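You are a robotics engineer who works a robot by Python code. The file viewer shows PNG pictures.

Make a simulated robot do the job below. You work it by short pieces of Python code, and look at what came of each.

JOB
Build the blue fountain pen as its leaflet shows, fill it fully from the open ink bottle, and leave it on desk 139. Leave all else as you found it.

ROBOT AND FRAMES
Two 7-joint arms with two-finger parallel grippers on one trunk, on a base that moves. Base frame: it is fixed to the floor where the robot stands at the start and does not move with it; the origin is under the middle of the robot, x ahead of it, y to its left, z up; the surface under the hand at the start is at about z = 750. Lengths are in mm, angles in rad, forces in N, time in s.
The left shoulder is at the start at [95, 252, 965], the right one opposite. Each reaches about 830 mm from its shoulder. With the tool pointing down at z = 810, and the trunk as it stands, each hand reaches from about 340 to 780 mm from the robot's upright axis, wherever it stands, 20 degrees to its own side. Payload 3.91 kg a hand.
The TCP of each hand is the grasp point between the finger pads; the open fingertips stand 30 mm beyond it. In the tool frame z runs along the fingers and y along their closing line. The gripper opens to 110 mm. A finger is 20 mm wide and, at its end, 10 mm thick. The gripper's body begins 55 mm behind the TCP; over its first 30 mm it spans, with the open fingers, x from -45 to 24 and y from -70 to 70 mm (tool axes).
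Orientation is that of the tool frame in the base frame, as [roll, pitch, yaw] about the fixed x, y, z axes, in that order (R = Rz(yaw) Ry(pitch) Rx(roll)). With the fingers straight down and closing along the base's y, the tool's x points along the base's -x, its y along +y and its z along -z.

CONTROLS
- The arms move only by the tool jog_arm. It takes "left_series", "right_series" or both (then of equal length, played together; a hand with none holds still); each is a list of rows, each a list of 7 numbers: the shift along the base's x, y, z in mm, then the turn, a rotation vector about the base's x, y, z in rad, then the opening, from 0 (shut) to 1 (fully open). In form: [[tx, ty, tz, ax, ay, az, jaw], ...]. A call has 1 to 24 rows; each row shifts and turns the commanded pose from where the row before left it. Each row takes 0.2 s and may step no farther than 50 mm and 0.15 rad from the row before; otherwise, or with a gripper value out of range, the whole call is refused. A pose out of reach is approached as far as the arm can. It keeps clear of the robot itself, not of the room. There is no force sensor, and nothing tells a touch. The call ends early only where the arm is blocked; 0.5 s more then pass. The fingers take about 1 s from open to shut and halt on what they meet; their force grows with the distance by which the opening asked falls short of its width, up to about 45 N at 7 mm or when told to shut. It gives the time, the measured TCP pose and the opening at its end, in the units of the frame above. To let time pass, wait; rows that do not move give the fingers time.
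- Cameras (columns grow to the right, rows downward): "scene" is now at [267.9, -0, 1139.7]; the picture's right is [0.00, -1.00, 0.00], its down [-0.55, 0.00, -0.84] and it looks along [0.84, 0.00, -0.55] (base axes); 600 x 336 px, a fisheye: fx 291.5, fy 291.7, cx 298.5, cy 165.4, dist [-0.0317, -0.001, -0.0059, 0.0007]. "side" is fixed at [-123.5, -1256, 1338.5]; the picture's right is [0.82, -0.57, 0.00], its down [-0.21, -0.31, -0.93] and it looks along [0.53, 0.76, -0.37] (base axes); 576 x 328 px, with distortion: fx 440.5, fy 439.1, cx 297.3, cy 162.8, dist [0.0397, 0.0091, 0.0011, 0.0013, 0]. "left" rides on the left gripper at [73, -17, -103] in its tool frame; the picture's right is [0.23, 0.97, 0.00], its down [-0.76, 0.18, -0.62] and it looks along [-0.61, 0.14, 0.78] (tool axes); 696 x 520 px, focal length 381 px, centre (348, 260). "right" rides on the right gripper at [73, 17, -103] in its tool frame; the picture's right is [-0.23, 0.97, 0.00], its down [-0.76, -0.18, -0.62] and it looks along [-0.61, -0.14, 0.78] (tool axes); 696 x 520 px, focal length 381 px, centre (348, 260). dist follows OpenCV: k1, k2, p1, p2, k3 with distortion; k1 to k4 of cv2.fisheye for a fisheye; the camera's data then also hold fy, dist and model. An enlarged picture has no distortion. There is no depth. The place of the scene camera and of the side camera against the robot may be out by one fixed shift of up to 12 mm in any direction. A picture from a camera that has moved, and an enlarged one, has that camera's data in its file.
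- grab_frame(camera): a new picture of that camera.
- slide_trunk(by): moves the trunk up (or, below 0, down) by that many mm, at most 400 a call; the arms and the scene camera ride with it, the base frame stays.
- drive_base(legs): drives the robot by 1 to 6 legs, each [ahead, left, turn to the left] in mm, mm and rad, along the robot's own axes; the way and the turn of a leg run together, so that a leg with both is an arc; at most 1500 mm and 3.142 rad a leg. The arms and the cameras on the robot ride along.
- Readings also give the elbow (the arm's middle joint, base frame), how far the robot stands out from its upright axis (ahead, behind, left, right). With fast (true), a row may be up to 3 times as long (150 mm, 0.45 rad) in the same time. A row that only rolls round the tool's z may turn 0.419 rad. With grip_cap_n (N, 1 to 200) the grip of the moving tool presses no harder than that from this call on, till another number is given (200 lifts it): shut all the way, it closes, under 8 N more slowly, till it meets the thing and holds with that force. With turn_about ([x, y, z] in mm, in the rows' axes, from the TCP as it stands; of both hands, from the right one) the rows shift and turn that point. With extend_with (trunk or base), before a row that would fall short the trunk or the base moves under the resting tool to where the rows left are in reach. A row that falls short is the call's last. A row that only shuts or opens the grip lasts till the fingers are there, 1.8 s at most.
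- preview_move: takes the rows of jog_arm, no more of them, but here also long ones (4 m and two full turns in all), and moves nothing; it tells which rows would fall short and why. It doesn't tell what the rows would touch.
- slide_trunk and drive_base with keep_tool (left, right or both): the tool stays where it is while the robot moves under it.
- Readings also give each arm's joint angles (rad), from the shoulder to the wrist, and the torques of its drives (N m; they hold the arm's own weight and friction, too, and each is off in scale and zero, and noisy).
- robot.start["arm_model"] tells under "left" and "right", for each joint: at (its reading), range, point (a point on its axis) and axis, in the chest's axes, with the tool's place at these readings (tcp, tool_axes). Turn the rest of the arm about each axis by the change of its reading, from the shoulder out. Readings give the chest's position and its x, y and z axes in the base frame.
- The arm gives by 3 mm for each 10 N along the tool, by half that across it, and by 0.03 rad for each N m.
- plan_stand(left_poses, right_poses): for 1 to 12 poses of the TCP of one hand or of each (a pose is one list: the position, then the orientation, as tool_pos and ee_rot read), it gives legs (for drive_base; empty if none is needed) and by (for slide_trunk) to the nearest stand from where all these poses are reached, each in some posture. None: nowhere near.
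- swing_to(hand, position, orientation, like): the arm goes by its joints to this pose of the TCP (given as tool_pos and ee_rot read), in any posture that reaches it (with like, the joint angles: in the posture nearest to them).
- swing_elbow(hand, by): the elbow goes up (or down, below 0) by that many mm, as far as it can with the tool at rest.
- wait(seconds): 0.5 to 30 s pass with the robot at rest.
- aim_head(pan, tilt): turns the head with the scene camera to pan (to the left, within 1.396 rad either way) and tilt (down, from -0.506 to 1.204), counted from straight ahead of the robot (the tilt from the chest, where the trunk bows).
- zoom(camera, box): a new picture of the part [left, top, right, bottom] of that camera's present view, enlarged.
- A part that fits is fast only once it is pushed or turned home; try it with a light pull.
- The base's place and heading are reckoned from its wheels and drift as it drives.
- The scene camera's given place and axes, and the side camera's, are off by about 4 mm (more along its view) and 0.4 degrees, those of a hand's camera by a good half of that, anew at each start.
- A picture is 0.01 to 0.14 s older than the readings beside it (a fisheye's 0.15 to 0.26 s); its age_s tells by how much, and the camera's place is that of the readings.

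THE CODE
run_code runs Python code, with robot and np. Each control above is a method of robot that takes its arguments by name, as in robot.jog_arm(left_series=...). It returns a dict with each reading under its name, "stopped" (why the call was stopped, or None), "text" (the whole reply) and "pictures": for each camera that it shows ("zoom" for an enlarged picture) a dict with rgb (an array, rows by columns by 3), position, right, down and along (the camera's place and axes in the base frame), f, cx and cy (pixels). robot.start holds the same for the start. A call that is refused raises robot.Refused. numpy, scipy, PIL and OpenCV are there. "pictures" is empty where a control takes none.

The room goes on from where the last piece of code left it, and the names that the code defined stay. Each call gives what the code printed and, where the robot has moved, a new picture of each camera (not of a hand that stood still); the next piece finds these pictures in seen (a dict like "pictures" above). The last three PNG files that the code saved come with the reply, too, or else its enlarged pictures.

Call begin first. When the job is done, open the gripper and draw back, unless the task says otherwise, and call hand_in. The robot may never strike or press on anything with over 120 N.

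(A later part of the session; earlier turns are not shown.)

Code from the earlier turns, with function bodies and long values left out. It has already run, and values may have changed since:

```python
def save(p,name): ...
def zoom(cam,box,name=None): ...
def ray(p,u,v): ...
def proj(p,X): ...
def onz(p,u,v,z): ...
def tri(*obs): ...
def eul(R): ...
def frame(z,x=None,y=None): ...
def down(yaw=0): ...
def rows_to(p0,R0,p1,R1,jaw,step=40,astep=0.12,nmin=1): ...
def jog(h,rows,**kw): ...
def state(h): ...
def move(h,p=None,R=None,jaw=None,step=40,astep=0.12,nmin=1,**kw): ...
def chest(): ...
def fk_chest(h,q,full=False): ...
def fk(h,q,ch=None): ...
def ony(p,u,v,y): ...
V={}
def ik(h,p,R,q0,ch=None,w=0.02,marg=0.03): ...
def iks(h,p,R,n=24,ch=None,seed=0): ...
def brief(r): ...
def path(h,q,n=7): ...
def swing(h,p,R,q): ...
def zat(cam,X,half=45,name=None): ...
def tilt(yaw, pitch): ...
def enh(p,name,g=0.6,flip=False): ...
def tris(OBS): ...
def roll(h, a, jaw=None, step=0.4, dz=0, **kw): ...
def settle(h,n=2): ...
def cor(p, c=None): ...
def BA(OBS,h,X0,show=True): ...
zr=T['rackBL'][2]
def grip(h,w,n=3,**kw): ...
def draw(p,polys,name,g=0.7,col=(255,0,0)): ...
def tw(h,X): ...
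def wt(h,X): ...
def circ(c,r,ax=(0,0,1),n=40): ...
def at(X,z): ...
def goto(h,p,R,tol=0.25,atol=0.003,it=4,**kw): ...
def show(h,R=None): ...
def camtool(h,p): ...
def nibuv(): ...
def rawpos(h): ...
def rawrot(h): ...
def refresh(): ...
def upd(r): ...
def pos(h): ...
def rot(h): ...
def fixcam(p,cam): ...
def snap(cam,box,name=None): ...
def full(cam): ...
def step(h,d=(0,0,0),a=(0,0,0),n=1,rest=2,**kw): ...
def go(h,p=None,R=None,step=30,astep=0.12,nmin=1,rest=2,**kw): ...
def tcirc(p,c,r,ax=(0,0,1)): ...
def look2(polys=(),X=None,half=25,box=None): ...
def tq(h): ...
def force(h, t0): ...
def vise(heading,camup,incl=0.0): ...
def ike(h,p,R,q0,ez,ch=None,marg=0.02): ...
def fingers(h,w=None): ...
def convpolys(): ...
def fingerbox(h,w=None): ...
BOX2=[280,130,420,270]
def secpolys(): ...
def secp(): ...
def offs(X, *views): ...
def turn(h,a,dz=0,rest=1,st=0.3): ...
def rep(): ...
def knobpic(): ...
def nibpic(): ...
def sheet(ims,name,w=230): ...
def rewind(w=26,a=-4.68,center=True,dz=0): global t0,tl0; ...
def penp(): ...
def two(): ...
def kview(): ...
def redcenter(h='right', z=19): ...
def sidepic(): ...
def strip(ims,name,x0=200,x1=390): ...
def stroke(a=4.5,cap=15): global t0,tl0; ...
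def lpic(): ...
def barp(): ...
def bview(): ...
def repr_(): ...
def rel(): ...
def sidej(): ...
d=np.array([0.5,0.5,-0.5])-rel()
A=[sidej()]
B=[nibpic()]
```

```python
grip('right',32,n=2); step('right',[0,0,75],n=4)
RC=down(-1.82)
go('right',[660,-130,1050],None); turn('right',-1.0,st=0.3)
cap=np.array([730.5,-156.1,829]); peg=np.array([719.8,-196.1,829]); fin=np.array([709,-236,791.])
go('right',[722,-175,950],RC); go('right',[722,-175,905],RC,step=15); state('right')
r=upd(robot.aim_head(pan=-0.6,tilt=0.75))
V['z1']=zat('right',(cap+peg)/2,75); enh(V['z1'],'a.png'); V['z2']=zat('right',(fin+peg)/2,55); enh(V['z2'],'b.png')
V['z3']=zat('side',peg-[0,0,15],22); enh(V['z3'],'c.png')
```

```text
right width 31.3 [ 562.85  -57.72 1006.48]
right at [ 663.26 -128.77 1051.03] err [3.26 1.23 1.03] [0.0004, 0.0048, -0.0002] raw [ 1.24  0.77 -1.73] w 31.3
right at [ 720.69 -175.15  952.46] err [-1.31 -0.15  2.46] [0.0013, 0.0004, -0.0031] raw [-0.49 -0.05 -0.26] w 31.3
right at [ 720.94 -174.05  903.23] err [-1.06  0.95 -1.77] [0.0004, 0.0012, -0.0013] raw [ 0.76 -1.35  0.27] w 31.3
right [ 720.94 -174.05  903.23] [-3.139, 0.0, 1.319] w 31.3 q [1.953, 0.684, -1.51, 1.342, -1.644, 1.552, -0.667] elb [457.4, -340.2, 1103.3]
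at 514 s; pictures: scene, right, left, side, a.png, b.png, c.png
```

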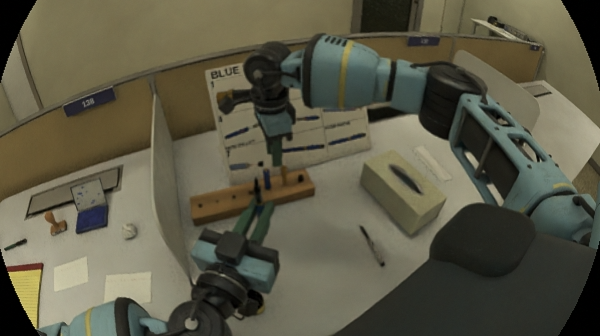

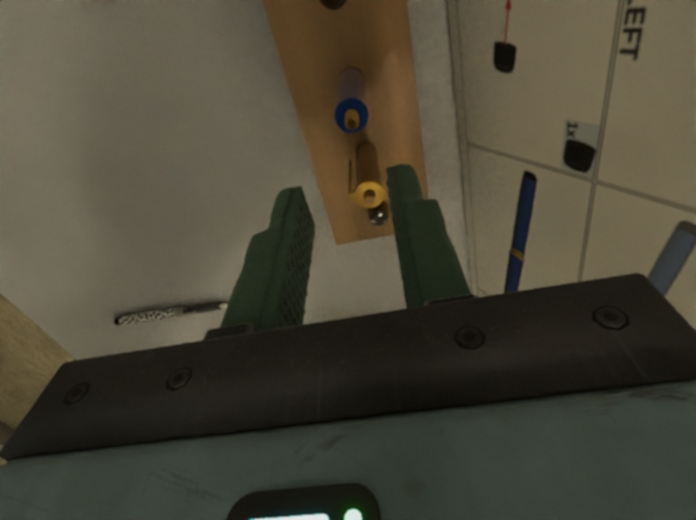

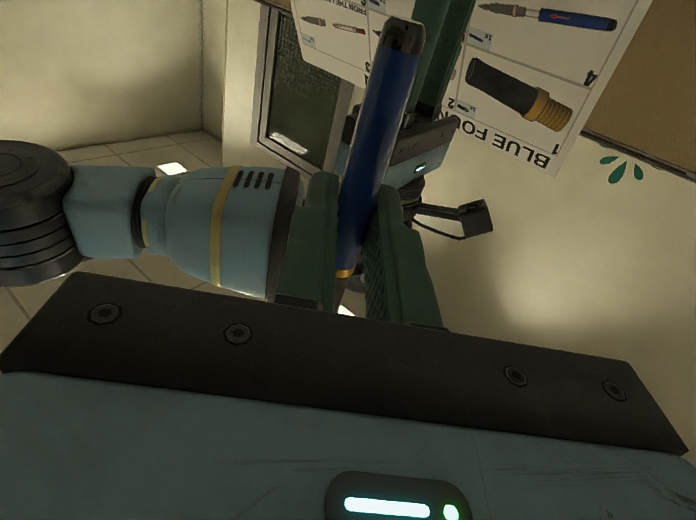

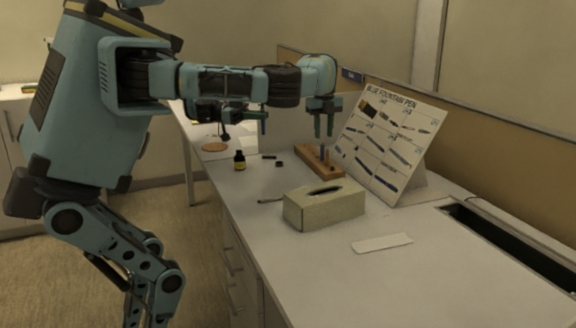

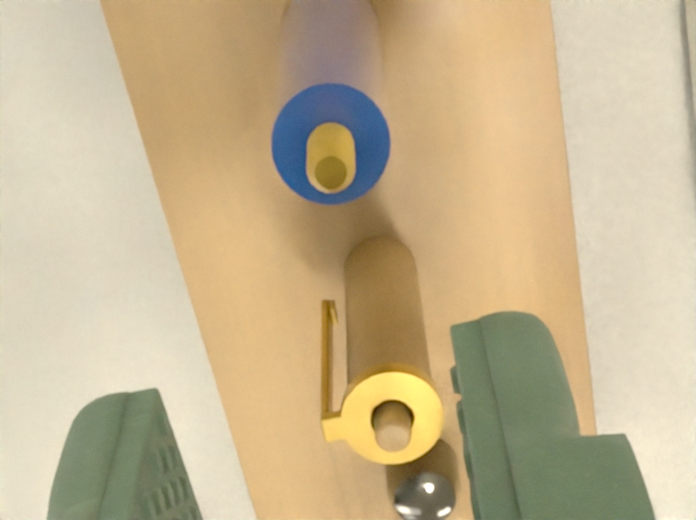

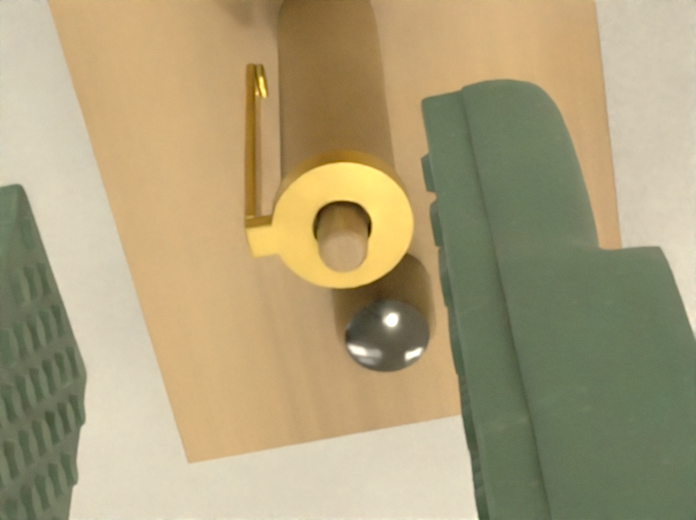

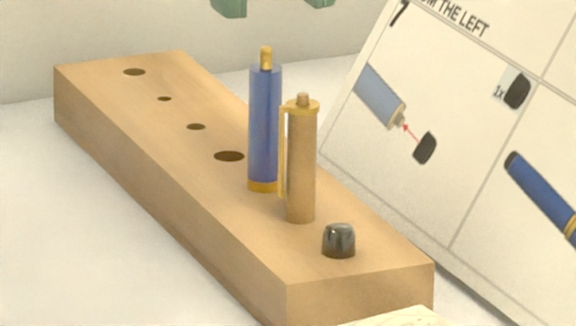

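```python
def height(p,base,top,z0):
    B=onz(p,*base,z0); o,d=ray(p,*top); t=((B-o)[:2]@d[:2])/(d[:2]@d[:2]); return (o+d*t)[2]
s=V['z3']
for n,b,t in(('cap blue',(264.5,186),(265,66)),('post',(264.5,186),(266,49)),('ring top',(300.5,217),(303,104)),('pin',(300.5,217),(303.5,96)),('finial',(338.5,251),(339,227)),('clip end',(284,214),(283,196))):
    print(n,round(height(s,b,t,zr),1))
z1=cor(V['z1']); z2=cor(V['z2'])
for z in(834,836): print(onz(z1,331,144,z),onz(z1,331,173,z+8.5))
for z in(832,834): print(onz(z1,392,417,z),onz(z2,343,225,z),onz(z2,262,241,z))
print(onz(z2,387,335,790))
```

```text
cap blue 838.9
post 847.2
ring top 834.4
pin 838.3
finial 791.1
clip end 788.5
[ 731.01 -157.87  834.  ] [ 730.67 -158.54  842.5 ]
[ 731.3 -157.3  836. ] [ 730.99 -157.94  844.5 ]
[ 720.83 -197.26  832.  ] [ 720.88 -197.45  832.  ] [ 712.31 -195.22  832.  ]
[ 721.24 -196.24  834.  ] [ 721.28 -196.43  834.  ] [ 712.81 -194.22  834.  ]
[ 710.42 -237.15  790.  ]
at 514 s; pictures: none, as the robot has not moved
```

```python
cap=np.array([731.6,-156.6,838.5])
go('right',at(cap,890),RC,step=10); go('right',at(cap,862),RC,step=8); go('right',at(cap,847),RC,step=6)
def cview(n='a.png'):
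    p=snap('right',BOX2); draw(p,[circ(cap,7.2),circ(cap+[0,0,8.5],2.2),circ(at(cap,zr),7.2),[tw('right',[0,0,0]),tw('right',[0,0,70])]],n,col=None); return p
p=cview(); enh(zat('side',cap-[0,0,10],16),'b.png'); print(wt('right',cap))
```

```text
right at [ 733.73 -156.37  888.73] err [ 2.13  0.23 -1.27] [-0.0004, 0.0013, 0.0056] raw [-0.03  0.27  0.37] w 31.3
right at [ 730.56 -157.63  861.53] err [-1.04 -1.03 -0.47] [0.0008, 0.0033, -0.0029] raw [ 0.04 -0.37  1.67] w 31.3
right at [ 732.2  -155.87  848.55] err [0.6  0.73 1.55] [-0.0027, -0.0041, 0.0028] raw [ 0.4  -0.33  0.45] w 31.3
[-0.84 -0.45 10.04]
at 518 s; pictures: scene, right, left, side, a.png, b.png
```

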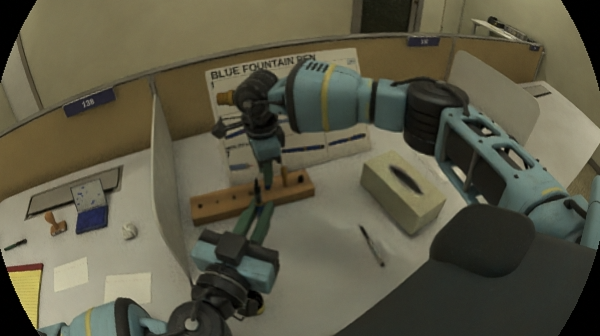

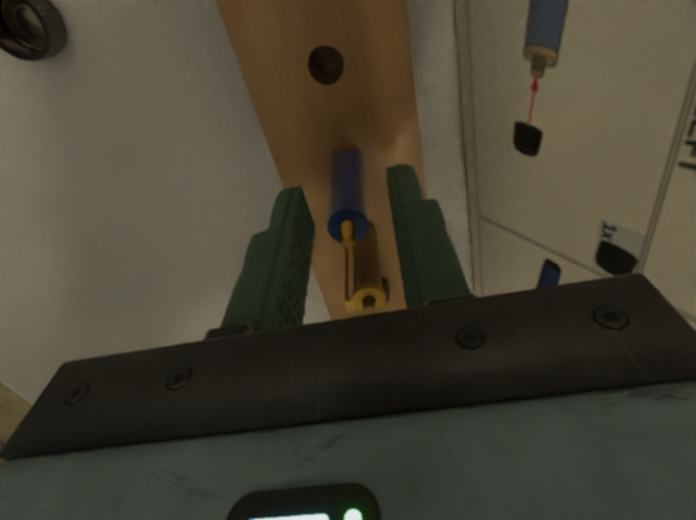

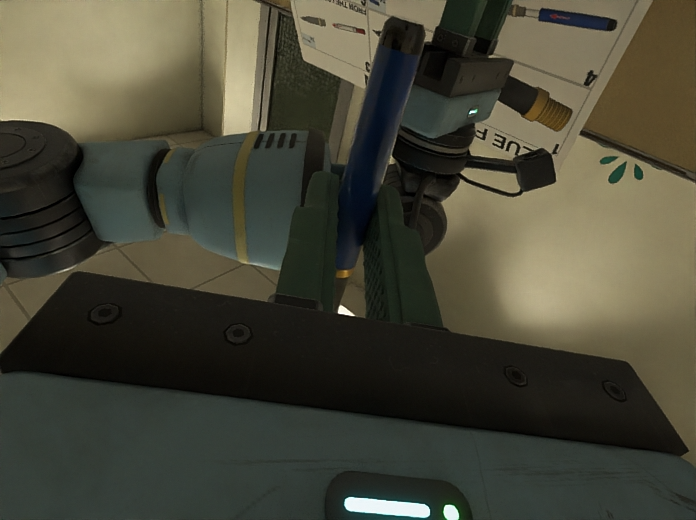

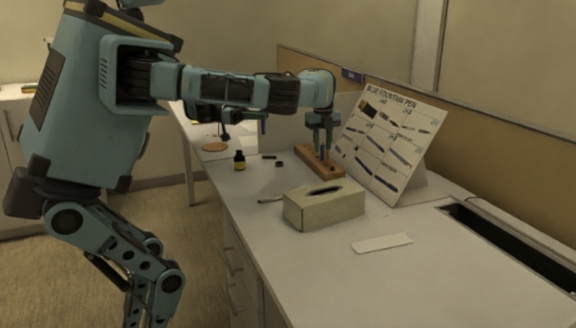

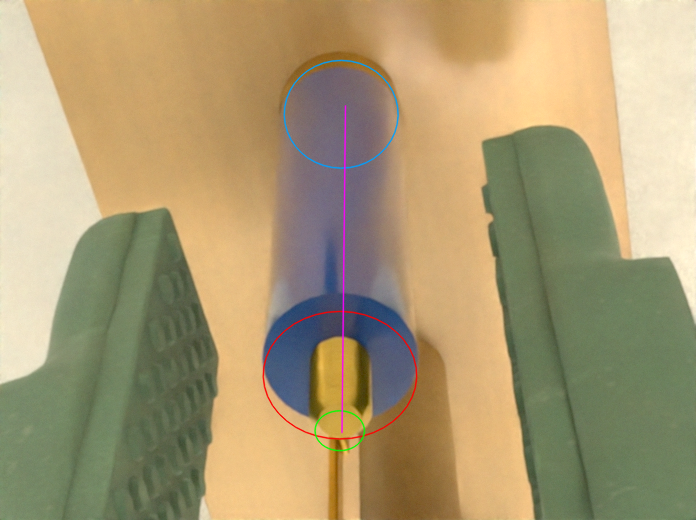

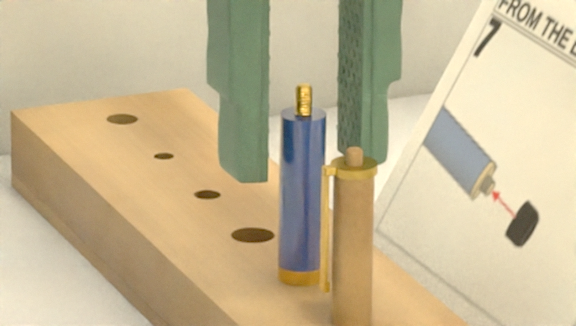

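```python
step('right',RC.apply([-0.2,-0.4,1.5]))
grip('right',20,n=1); grip('right',0,n=2,grip_cap_n=40); PC=pos('right'); t0=tq('right')
step('right',[0,0,15],n=5); print(pos('right'),force('right',t0))
step('right',[0,0,25],n=6); print(pos('right'),force('right',t0))
enh(zat('side',cap-[0,0,10],22),'b.png')
p=snap('right',BOX2); CB=PC[2]-zr; print(CB)
draw(p,[circ(tw('right',[0,0,z]),r) for z,r in((CB,7.4),(CB-57.4,7.2))],'a.png',col=None)
```

```text
right width 20.6 [ 731.66 -155.71  846.95]
right width 13.7 [ 731.56 -155.71  847.01]
[ 732.38 -154.92  860.99] [-2.18 -1.    0.74]
[ 732.97 -156.56  886.07] [-2.2  -0.46  0.62]
67.37994209447174
at 523 s; pictures: scene, right, side, b.png, a.png
```

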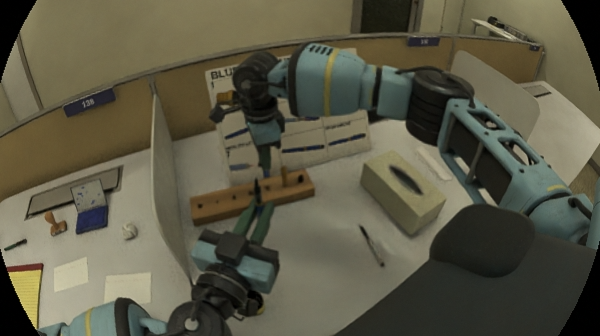

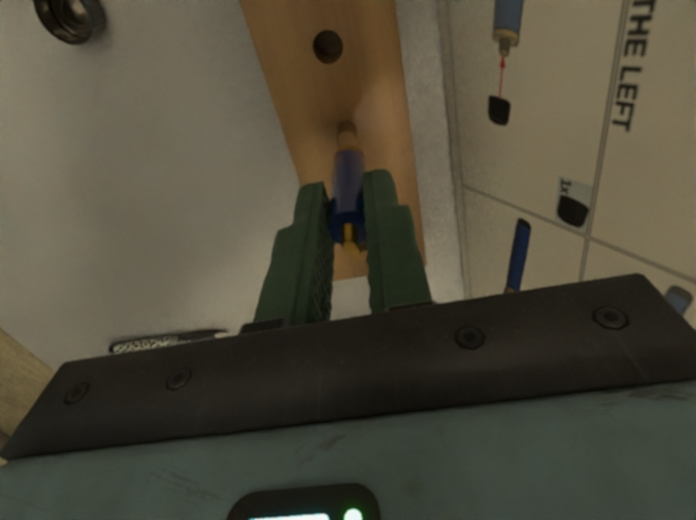

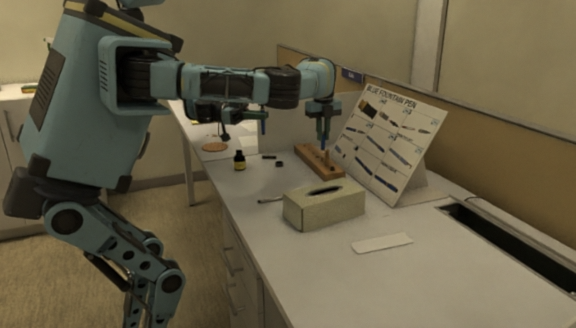

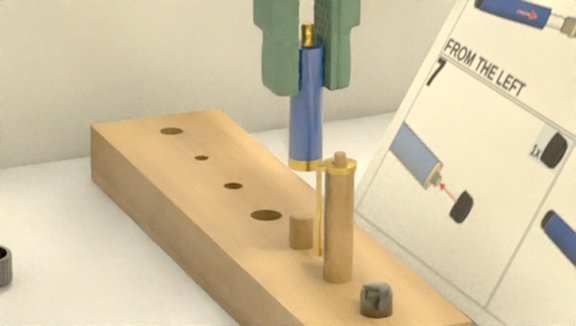

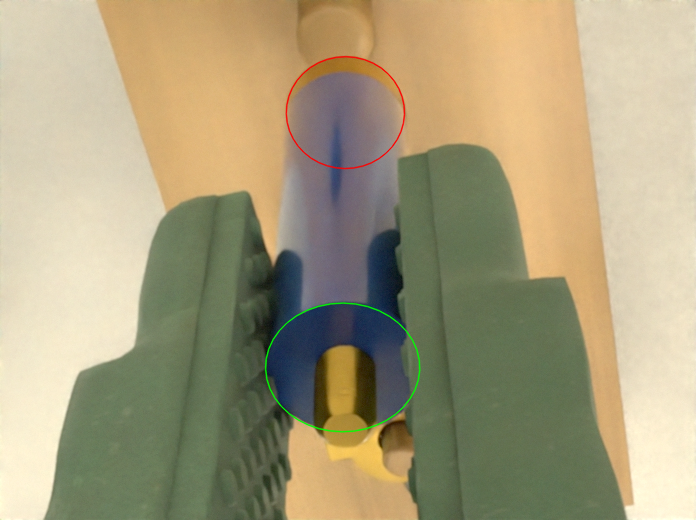

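```python
step('right',[0,0,50],n=3)
go('right',[660,-140,1100],None,step=25); turn('right',-1.8,st=0.3)
RP=down(0.2); BT=np.array([-18.4,0.3,15.3]); nt=tw('left',BT-[53.5,0,0]); print(nt)
go('right',nt+[0,0,67.4+22],RP,step=20); go('right',nt+[0,0,67.4+6],RP,step=8); state('right')
r=upd(robot.aim_head(pan=-0.6,tilt=0.85))
def rel(): return tw('right',[0,0,67.4])-tw('left',BT)
def pview(zc):
    p=snap('right',[290,80,410,190]); draw(p,[circ(tw('right',[0,0,67.4]),7.4),circ(tw('left',BT-[29.5,0,0]),5.3),circ(tw('left',BT-[3.5,0,0]),6.6)],'a.png',col=None)
    X=tw('left',BT-[zc,0,0]); enh(zat('scene',X,20),'b.png'); enh(zat('side',X,16),'c.png'); print(rel())
pview(45)
```

```text
right at [ 658.55 -139.93 1101.05] err [-1.45  0.07  1.05] [0.0003, -0.0011, -0.0004] raw [ 0.55 -0.67 -0.55] w 13.7
[ 560.92  -59.14 1018.19]
right at [ 563.99  -59.12 1107.35] err [ 3.07  0.01 -0.25] [-0.0013, -0.0017, 0.0039] raw [-0.29 -0.88 -1.35] w 13.7
right at [ 559.82  -58.44 1090.84] err [-1.1   0.69 -0.75] [-0.0021, 0.0008, 0.0019] raw [-1.22  0.04  0.66] w 13.7
right [ 559.82  -58.44 1090.84] [-3.139, 0.001, -2.94] w 13.7 q [2.339, 0.684, -1.456, 1.927, -1.251, 1.768, -2.059] elb [447.4, -338.7, 1214.0]
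[-3.38 -0.75 58.31]
at 532 s; pictures: scene, right, side, a.png, b.png, c.png
```

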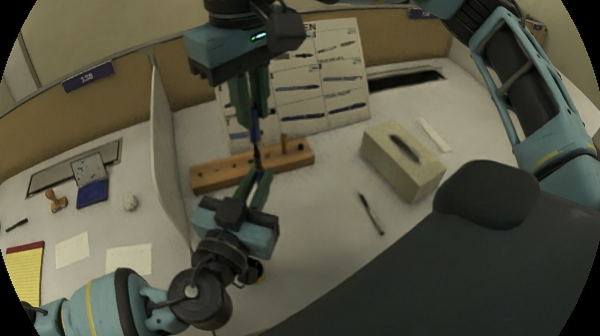

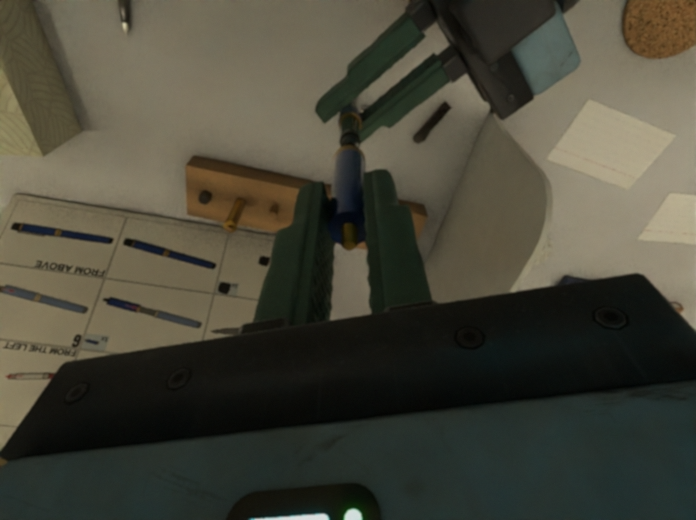

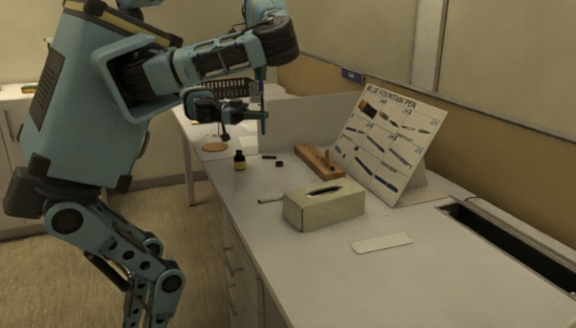

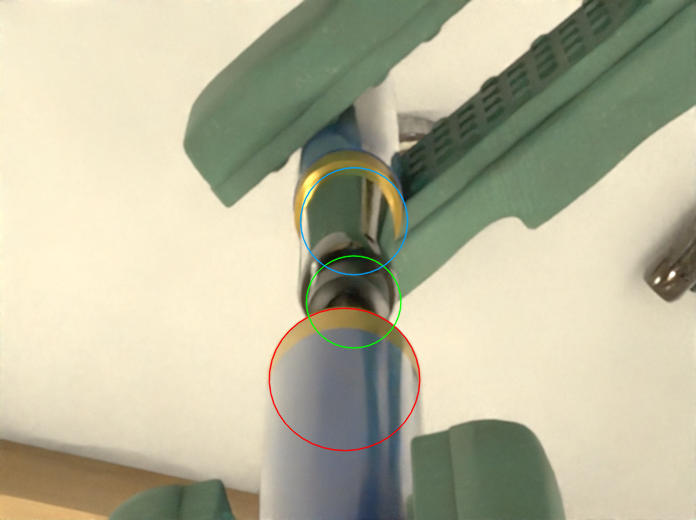

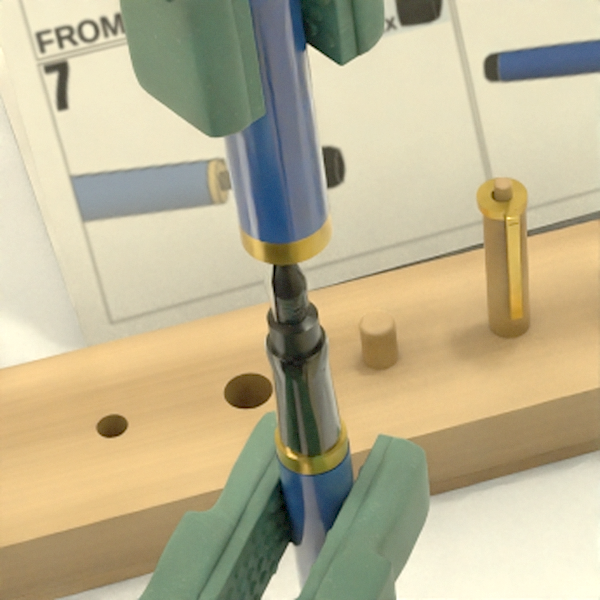

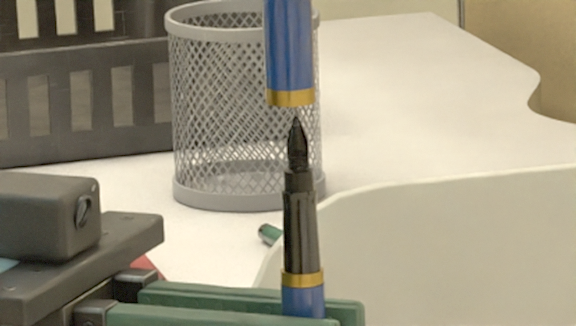

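```python
t0=tq('right'); tl0=tq('left')
step('right',[1.2,0.3,-10],n=3); print(rel(),force('left',tl0))
step('right',[0,0,-15],n=5); print(rel(),force('left',tl0))
pview(30)
```

```text
[-2.94  0.62 47.99] [-0.44  0.5   0.21]
[-1.75  0.34 33.48] [0.15 1.4  1.18]
[-1.75  0.34 33.48]
at 535 s; pictures: scene, right, left, side, a.png, b.png, c.png
```

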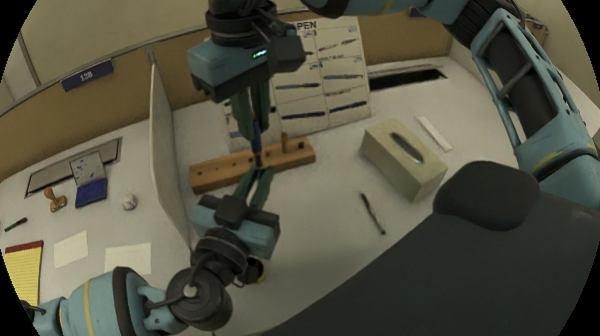

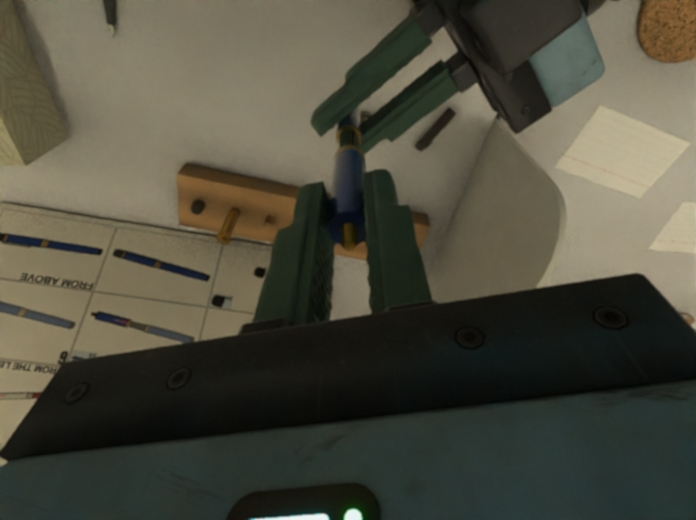

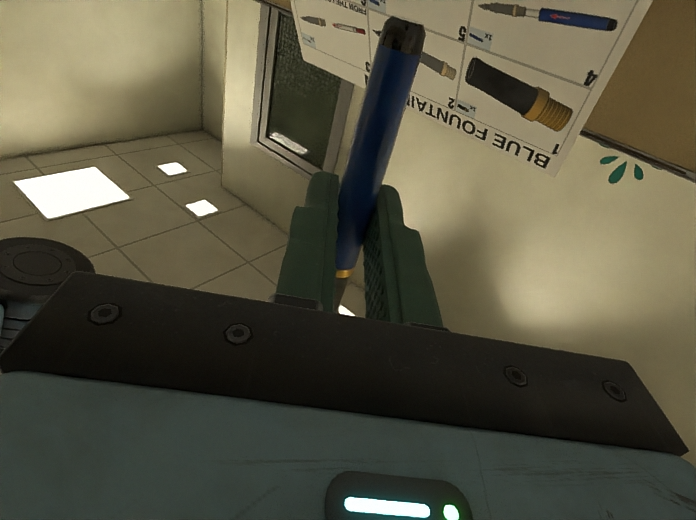

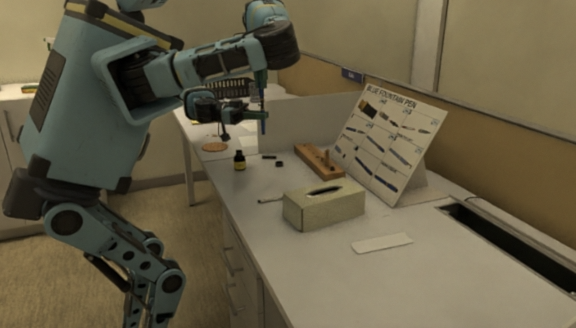

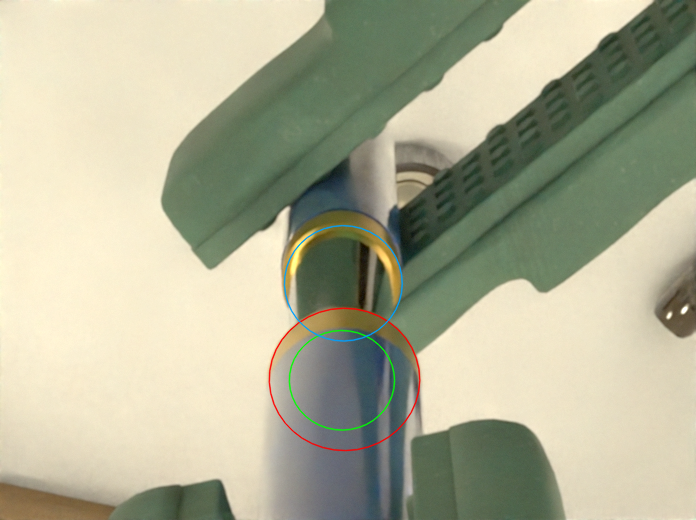

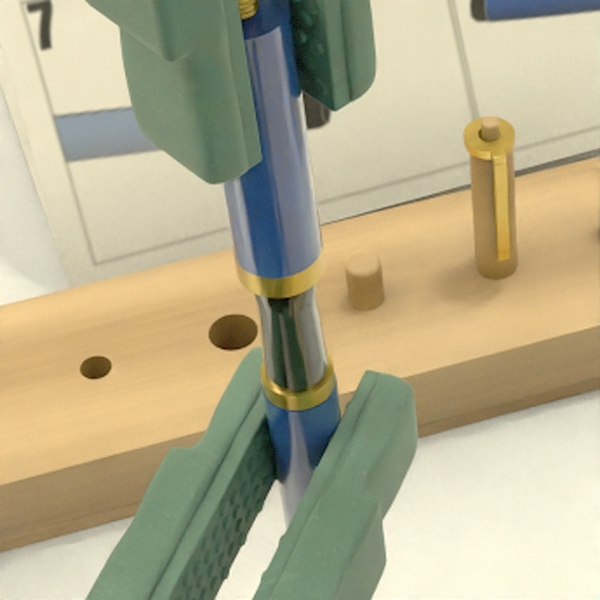

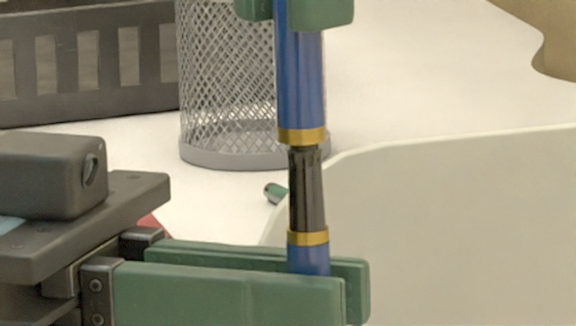

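```python
for i in range(16):
    d=3 if rel()[2]>10 else 1.5
    step('right',[0,0,-d],n=1,rest=2); fl=force('left',tl0); print(rel(),force('right',t0),fl,round(pos('left')[2],1))
    if fl[2]<-9: break
pview(10)
```

```text
[-1.17 -0.26 29.31] [1.68 2.1  0.07] [-0.19  0.09  0.39] 947.8
[-0.89 -0.38 27.48] [ 1.11  1.99 -0.39] [-0.21  0.43  0.29] 947.8
[-1.41  0.22 24.13] [ 1.41  2.24 -1.1 ] [-0.04  0.44  0.9 ] 947.8
[-1.23  0.21 21.78] [ 1.7   1.69 -0.13] [-0.95  0.88  0.29] 947.6
[-1.17  0.83 18.68] [ 2.87  2.07 -0.24] [-1.46  2.1  -0.13] 947.4
[-1.68 -0.62 15.8 ] [ 2.07  1.99 -0.26] [-0.56  1.15  0.21] 947.8
[-1.78  0.03 13.08] [ 2.53  2.54 -0.92] [-0.89  0.38  0.89] 947.8
[-1.23 -0.03 10.08] [ 2.68  2.49 -0.84] [-1.01  0.68  0.48] 947.8
[-1.6   0.08  6.77] [3.14 1.47 0.05] [-1.09 -0.07  0.93] 947.8
[-1.66  0.86  6.  ] [2.74 1.95 0.14] [-1.8   2.36  0.03] 947.4
[-1.35  0.07  4.75] [3.8  1.55 1.36] [-2.64  0.42 -1.44] 946.9
[-1.57 -0.11  4.51] [3.91 1.08 3.08] [-2.46 -0.14 -4.11] 946.5
[-1.06  0.3   4.16] [3.21 1.07 5.42] [-1.46  0.85 -6.15] 946.2
[-0.76  0.16  4.12] [3.49 2.05 7.07] [-1.25  1.93 -8.41] 945.9
[-0.46 -0.17  4.85] [ 1.91 -0.55 11.06] [ -1.8    0.1  -11.25] 944.5
[-0.46 -0.17  4.85]
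at 545 s; pictures: scene, right, side, a.png, b.png, c.png
```

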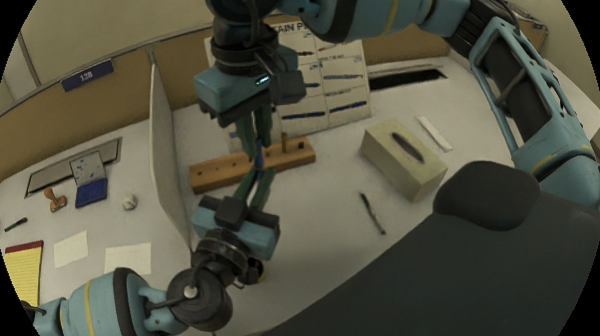

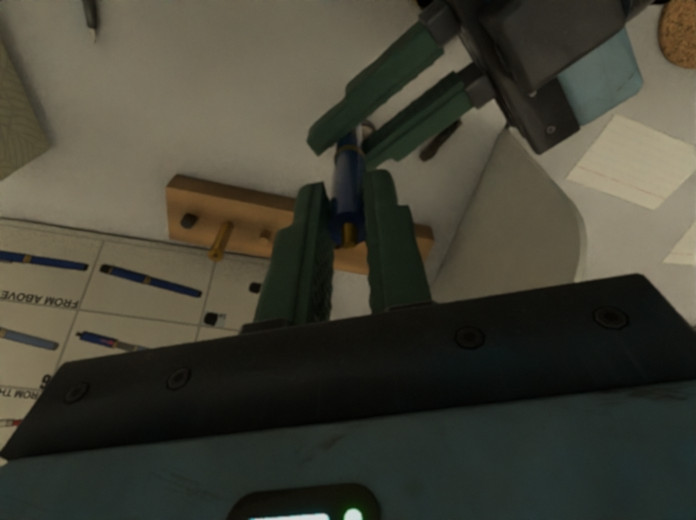

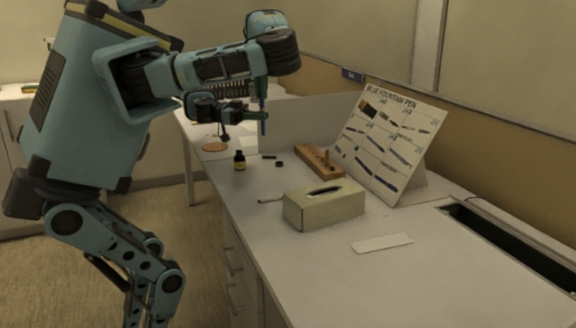

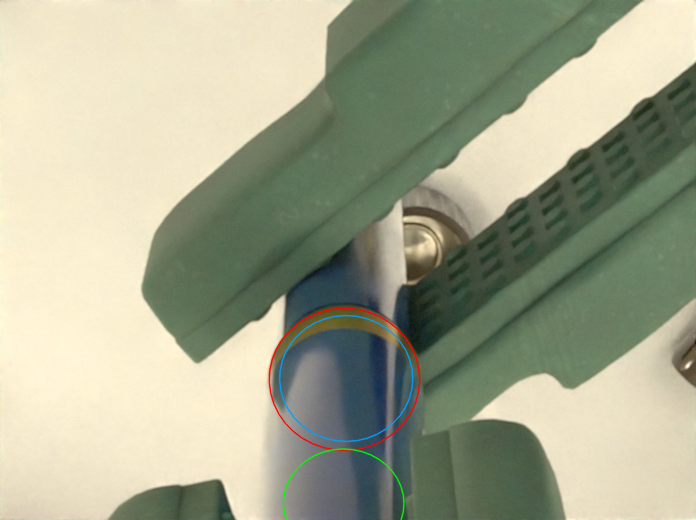

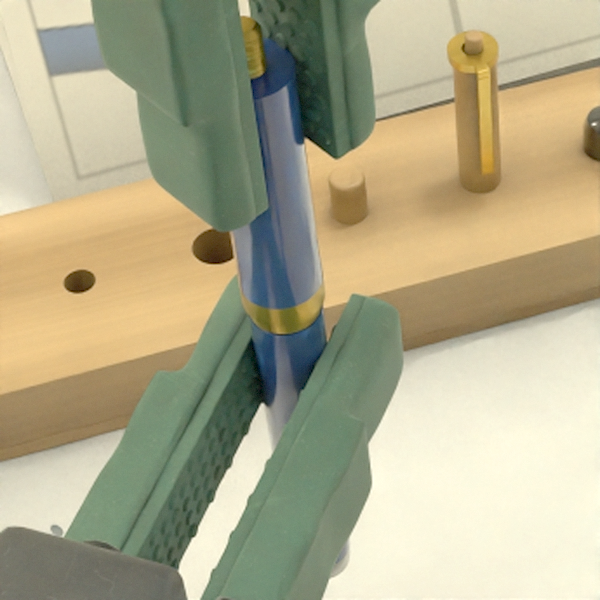

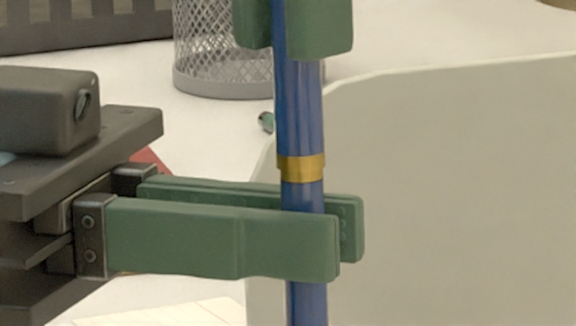

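```python
def sidej(): return zat('side',tw('left',BT-[4,0,0]),9)['rgb']
A=[sidej()]
for i in range(5):
    step('right',[0,0,-1.5]); fl=force('left',tl0); print(rel(),force('right',t0),fl)
    if fl[2]<-19: break
A.append(sidej())
for i in range(14):
    step('right',[0,0,2.0 if fl[2]<-4 else 1.0]); fl=force('left',tl0); print(rel(),force('right',t0),fl)
    if fl[2]>3 or rel()[2]>7: break
A.append(sidej()); strip(A,'a.png',170,400)
```

```text
[-1.2   0.1   4.22] [ 3.66  2.4  12.26] [ -1.67   0.81 -13.92]
[-1.41  0.15  4.39] [ 3.78  1.36 13.78] [ -2.7   -0.03 -14.36]
[-0.99 -0.1   4.97] [ 3.04  2.12 16.99] [ -1.42   1.77 -18.47]
[-0.95 -0.04  4.43] [ 0.76  0.74 18.48] [ -1.59   1.6  -20.53]
[-1.06 -0.05  4.49] [ 4.65  2.03 15.47] [ -1.71   1.85 -17.02]
[-0.93  0.    4.36] [ 2.99 -0.79 15.6 ] [ -1.7    0.49 -15.22]
[-1.81  0.02  3.31] [ 4.52  1.06 11.84] [ -3.42   2.18 -10.73]
[-0.35  0.05  4.1 ] [ 3.62 -0.66  8.97] [-2.95  1.17 -8.93]
[-0.76 -0.19  4.54] [3.93 1.75 5.53] [-2.46  2.54 -5.23]
[-1.29 -0.02  4.35] [ 4.72 -0.    2.45] [-1.58  0.68 -2.63]
[-1.62 -0.39  4.39] [4.81 2.83 0.79] [-2.59  0.46 -1.1 ]
[-1.22  0.07  5.25] [ 3.88  0.87 -1.8 ] [-1.9  -0.26  1.9 ]
[-0.8  -0.58  5.69] [ 3.74  3.3  -4.59] [-2.52  0.4   4.16]
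at 555 s; pictures: scene, right, left, side, a.png
```

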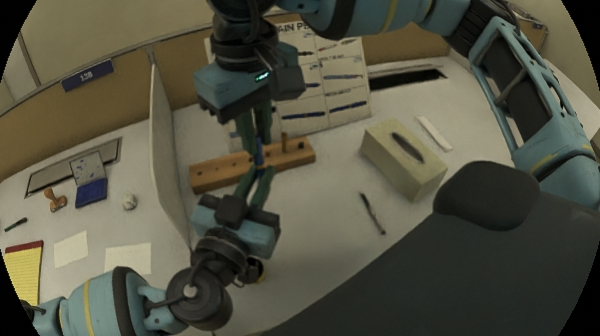

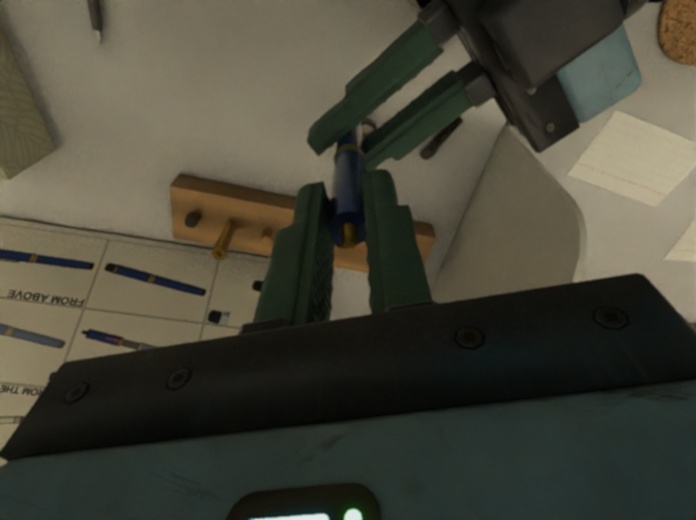

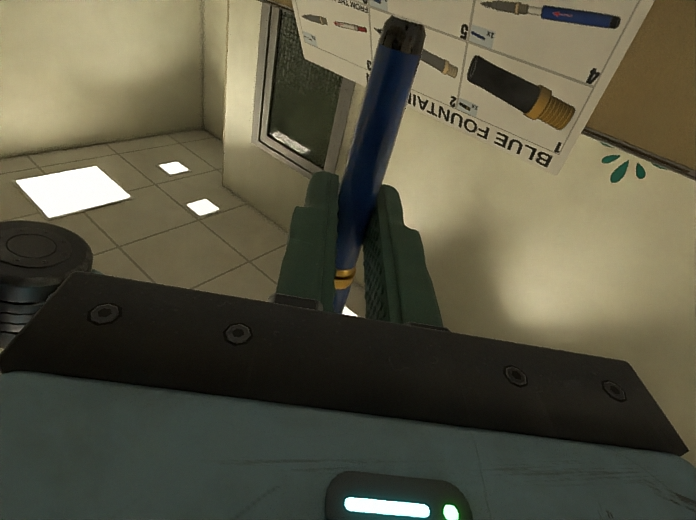

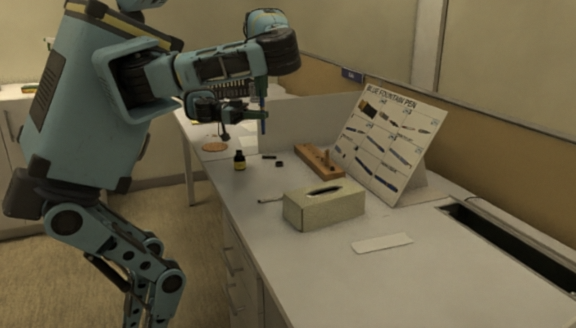

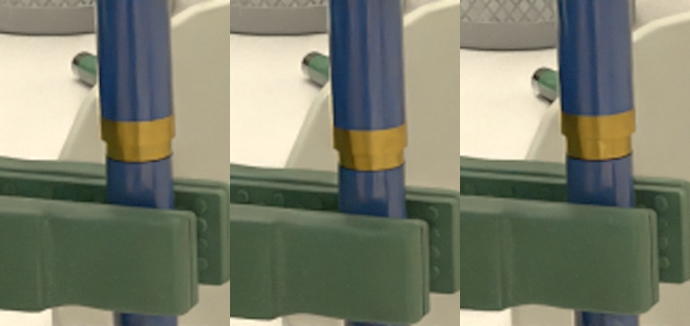

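```python
def seam(): return snap('left',[310,245,380,305])['rgb']
B=[seam()]
for i in range(8):
    step('right',[0,0,-2]); fl=force('left',tl0)
    if fl[2]<-13: break
print(rel(),fl); B.append(seam())
for i in range(12):
    step('right',[0,0,2.0 if fl[2]<-5 else 1.0]); fl=force('left',tl0)
    if fl[2]>-1.5: break
print(rel(),fl); B.append(seam())
sheet([B],'a.png',330)
```

```text
[-1.7  -1.1   5.18] [ -2.45   2.83 -15.77]
[-1.18 -0.64  4.84] [-2.68 -0.91 -1.24]
at 563 s; pictures: scene, left, side, a.png
```

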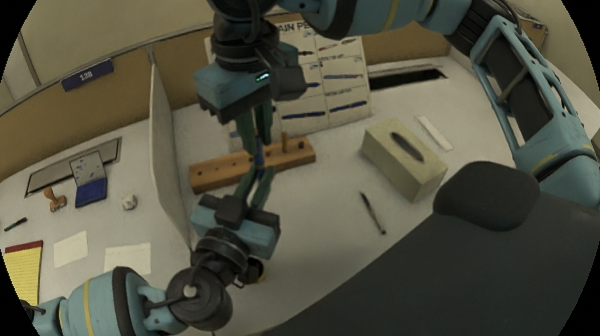

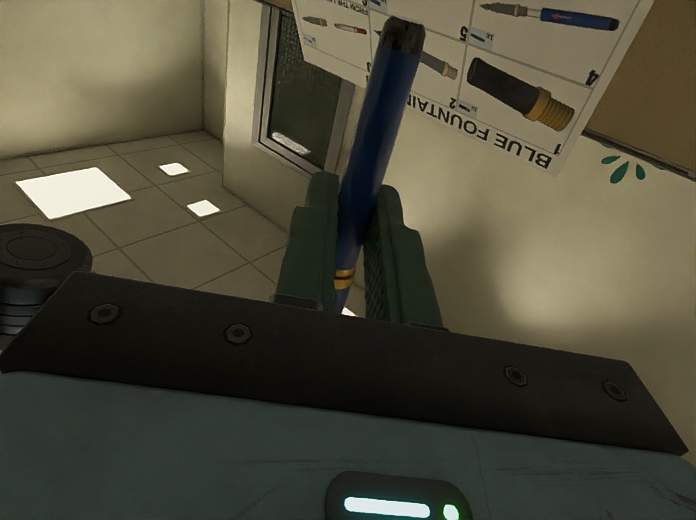

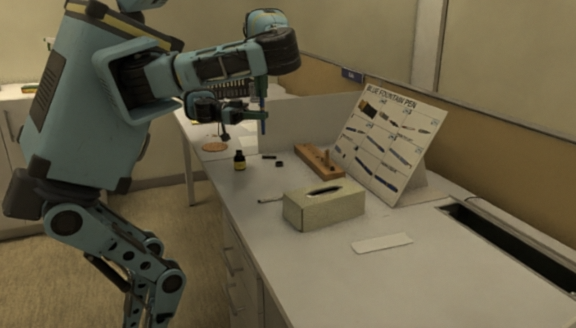

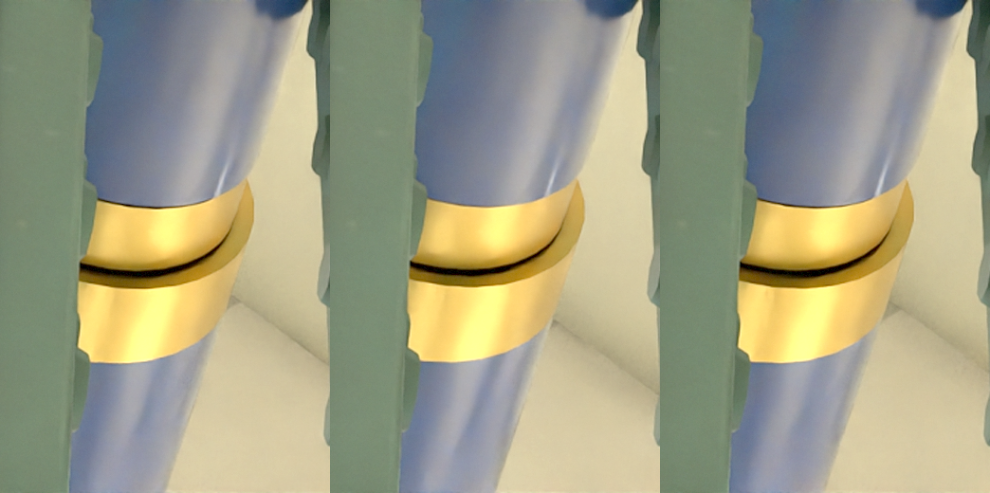

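```python
import inspect
state('left');state('right')
print(rel())
for c in ['scene','side','left','right']:
    p=full(c)
    from PIL import Image
    Image.fromarray(p['rgb']).save(f'/tmp/{c}.png') if c!='side' else None
```

```text
left [552.69 -47.09 946.93] [1.705, 1.569, 0.802] w 12.7 q [1.585, 0.25, -1.705, 2.007, -0.541, -0.895, 1.597] elb [478.6, 409.7, 968.7]
right [ 560.93  -59.48 1037.57] [-3.141, 0.004, -2.947] w 13.7 q [2.299, 0.709, -1.531, 1.991, -1.328, 1.674, -2.042] elb [446.2, -344.1, 1185.8]
[-1.18 -0.64  4.84]
at 563 s; pictures: scene.png, left.png, right.png
```

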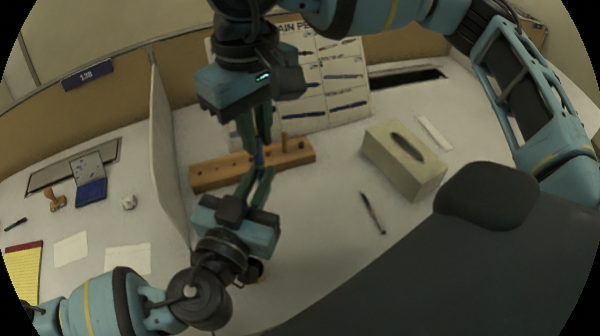

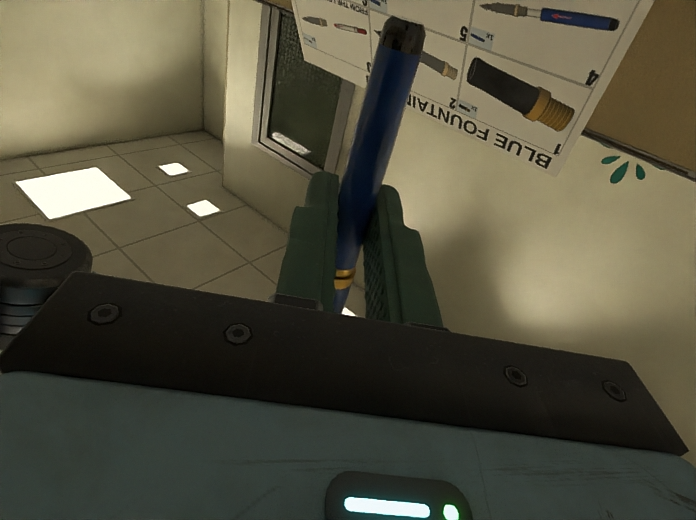

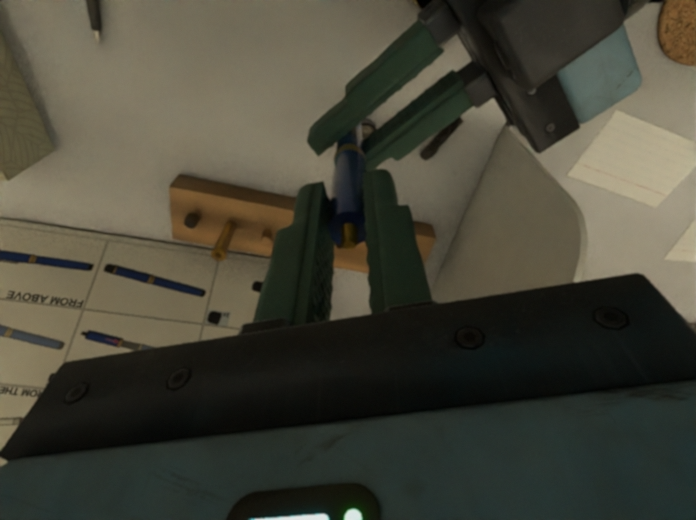

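```python
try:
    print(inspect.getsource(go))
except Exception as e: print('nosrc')
print('L',pos('left'),'R',pos('right'))
print('cap bottom in L', wt('left',tw('right',[0,0,67.4])))
print('R z in L', rot('left').T@rot('right')[:,2])
grip('left',32,3)
print('cap bottom in L', wt('left',tw('right',[0,0,67.4])))
cb=wt('left',tw('right',[0,0,67.4]))
# target: cap bottom at L x=+12, z=22
d=rot('left')@(cb-np.array([12,cb[1],22.5]))
print(d)
step('left',d,n=3,rest=2)
print('cap bottom in L', wt('left',tw('right',[0,0,67.4])))
state('left');state('right')
```

```text
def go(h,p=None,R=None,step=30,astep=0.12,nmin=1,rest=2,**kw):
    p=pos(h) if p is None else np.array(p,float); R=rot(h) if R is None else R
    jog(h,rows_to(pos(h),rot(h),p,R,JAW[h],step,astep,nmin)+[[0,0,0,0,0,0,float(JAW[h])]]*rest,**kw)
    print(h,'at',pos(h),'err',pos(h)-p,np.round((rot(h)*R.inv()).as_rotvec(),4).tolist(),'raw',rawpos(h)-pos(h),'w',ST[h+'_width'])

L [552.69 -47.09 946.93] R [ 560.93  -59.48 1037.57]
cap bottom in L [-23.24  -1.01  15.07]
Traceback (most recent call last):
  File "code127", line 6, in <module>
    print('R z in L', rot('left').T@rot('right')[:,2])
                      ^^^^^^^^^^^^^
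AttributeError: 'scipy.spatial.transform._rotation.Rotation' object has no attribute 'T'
at 563 s; pictures: none, as the robot has not moved
```

```python
print('R z in L', rot('left').inv().apply(rot('right').apply([0,0,1])))
grip('left',32,3)
cb=wt('left',tw('right',[0,0,67.4])); print(cb)
d=rot('left').apply(cb-np.array([12,cb[1],22.5]))
print(d)
step('left',d,n=3,rest=2)
print('cap bottom in L', wt('left',tw('right',[0,0,67.4])))
state('left');state('right')
```

```text
R z in L [ 1. -0.  0.]
left width 31.8 [553.61 -46.04 946.37]
[-23.78  -2.69  15.33]
[-4.47  5.57 35.79]
cap bottom in L [11.9  -2.33 24.64]
left [547.67 -38.51 982.68] [2.047, 1.57, 1.145] w 31.8 q [1.653, 0.271, -1.677, 2.098, -0.433, -0.946, 1.548] elb [487.1, 412.9, 988.1]
right [ 561.16  -59.01 1038.15] [-3.138, -0.002, -2.947] w 13.7 q [2.299, 0.705, -1.532, 1.986, -1.325, 1.677, -2.042] elb [452.6, -344.3, 1189.1]
at 565 s; pictures: scene, left, side
```

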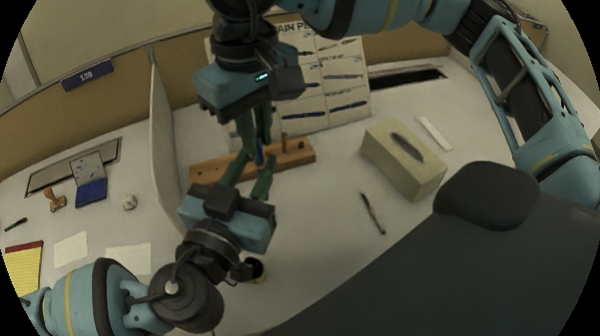

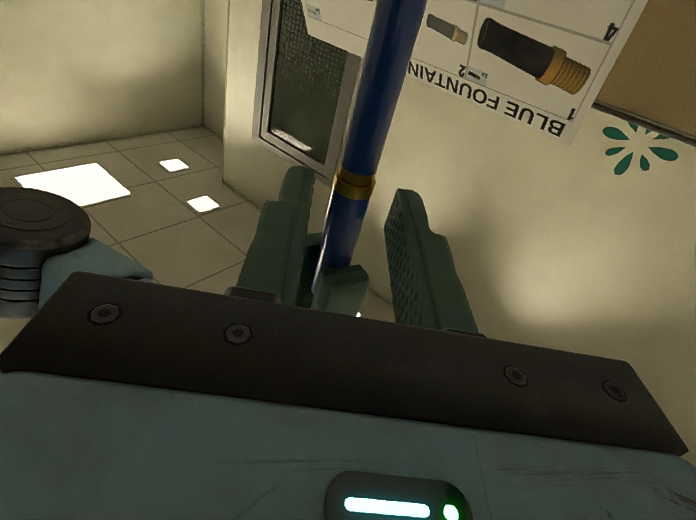

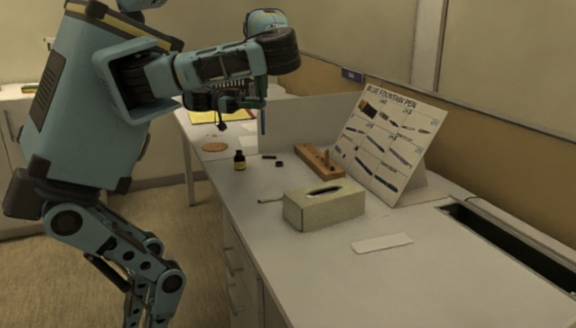

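```python
cb=wt('left',tw('right',[0,0,67.4]))
d=rot('left').apply(cb-np.array([12,0,22]))
step('left',d,n=1,rest=3)
cb=wt('left',tw('right',[0,0,67.4])); print(cb)
p=zat('left',tw('right',[0,0,60]),35)
draw(cor(p),[circ(tw('right',[0,0,67.4]),7.25),circ(tw('right',[0,0,45]),7.25)]+fingers('left'),'/tmp/a.png')
p=zat('right',tw('right',[0,0,55]),35,'/tmp/b.png')
```

```text
[11.69  1.01 21.82]
at 566 s; pictures: scene, left, side, a.png, b.png
```

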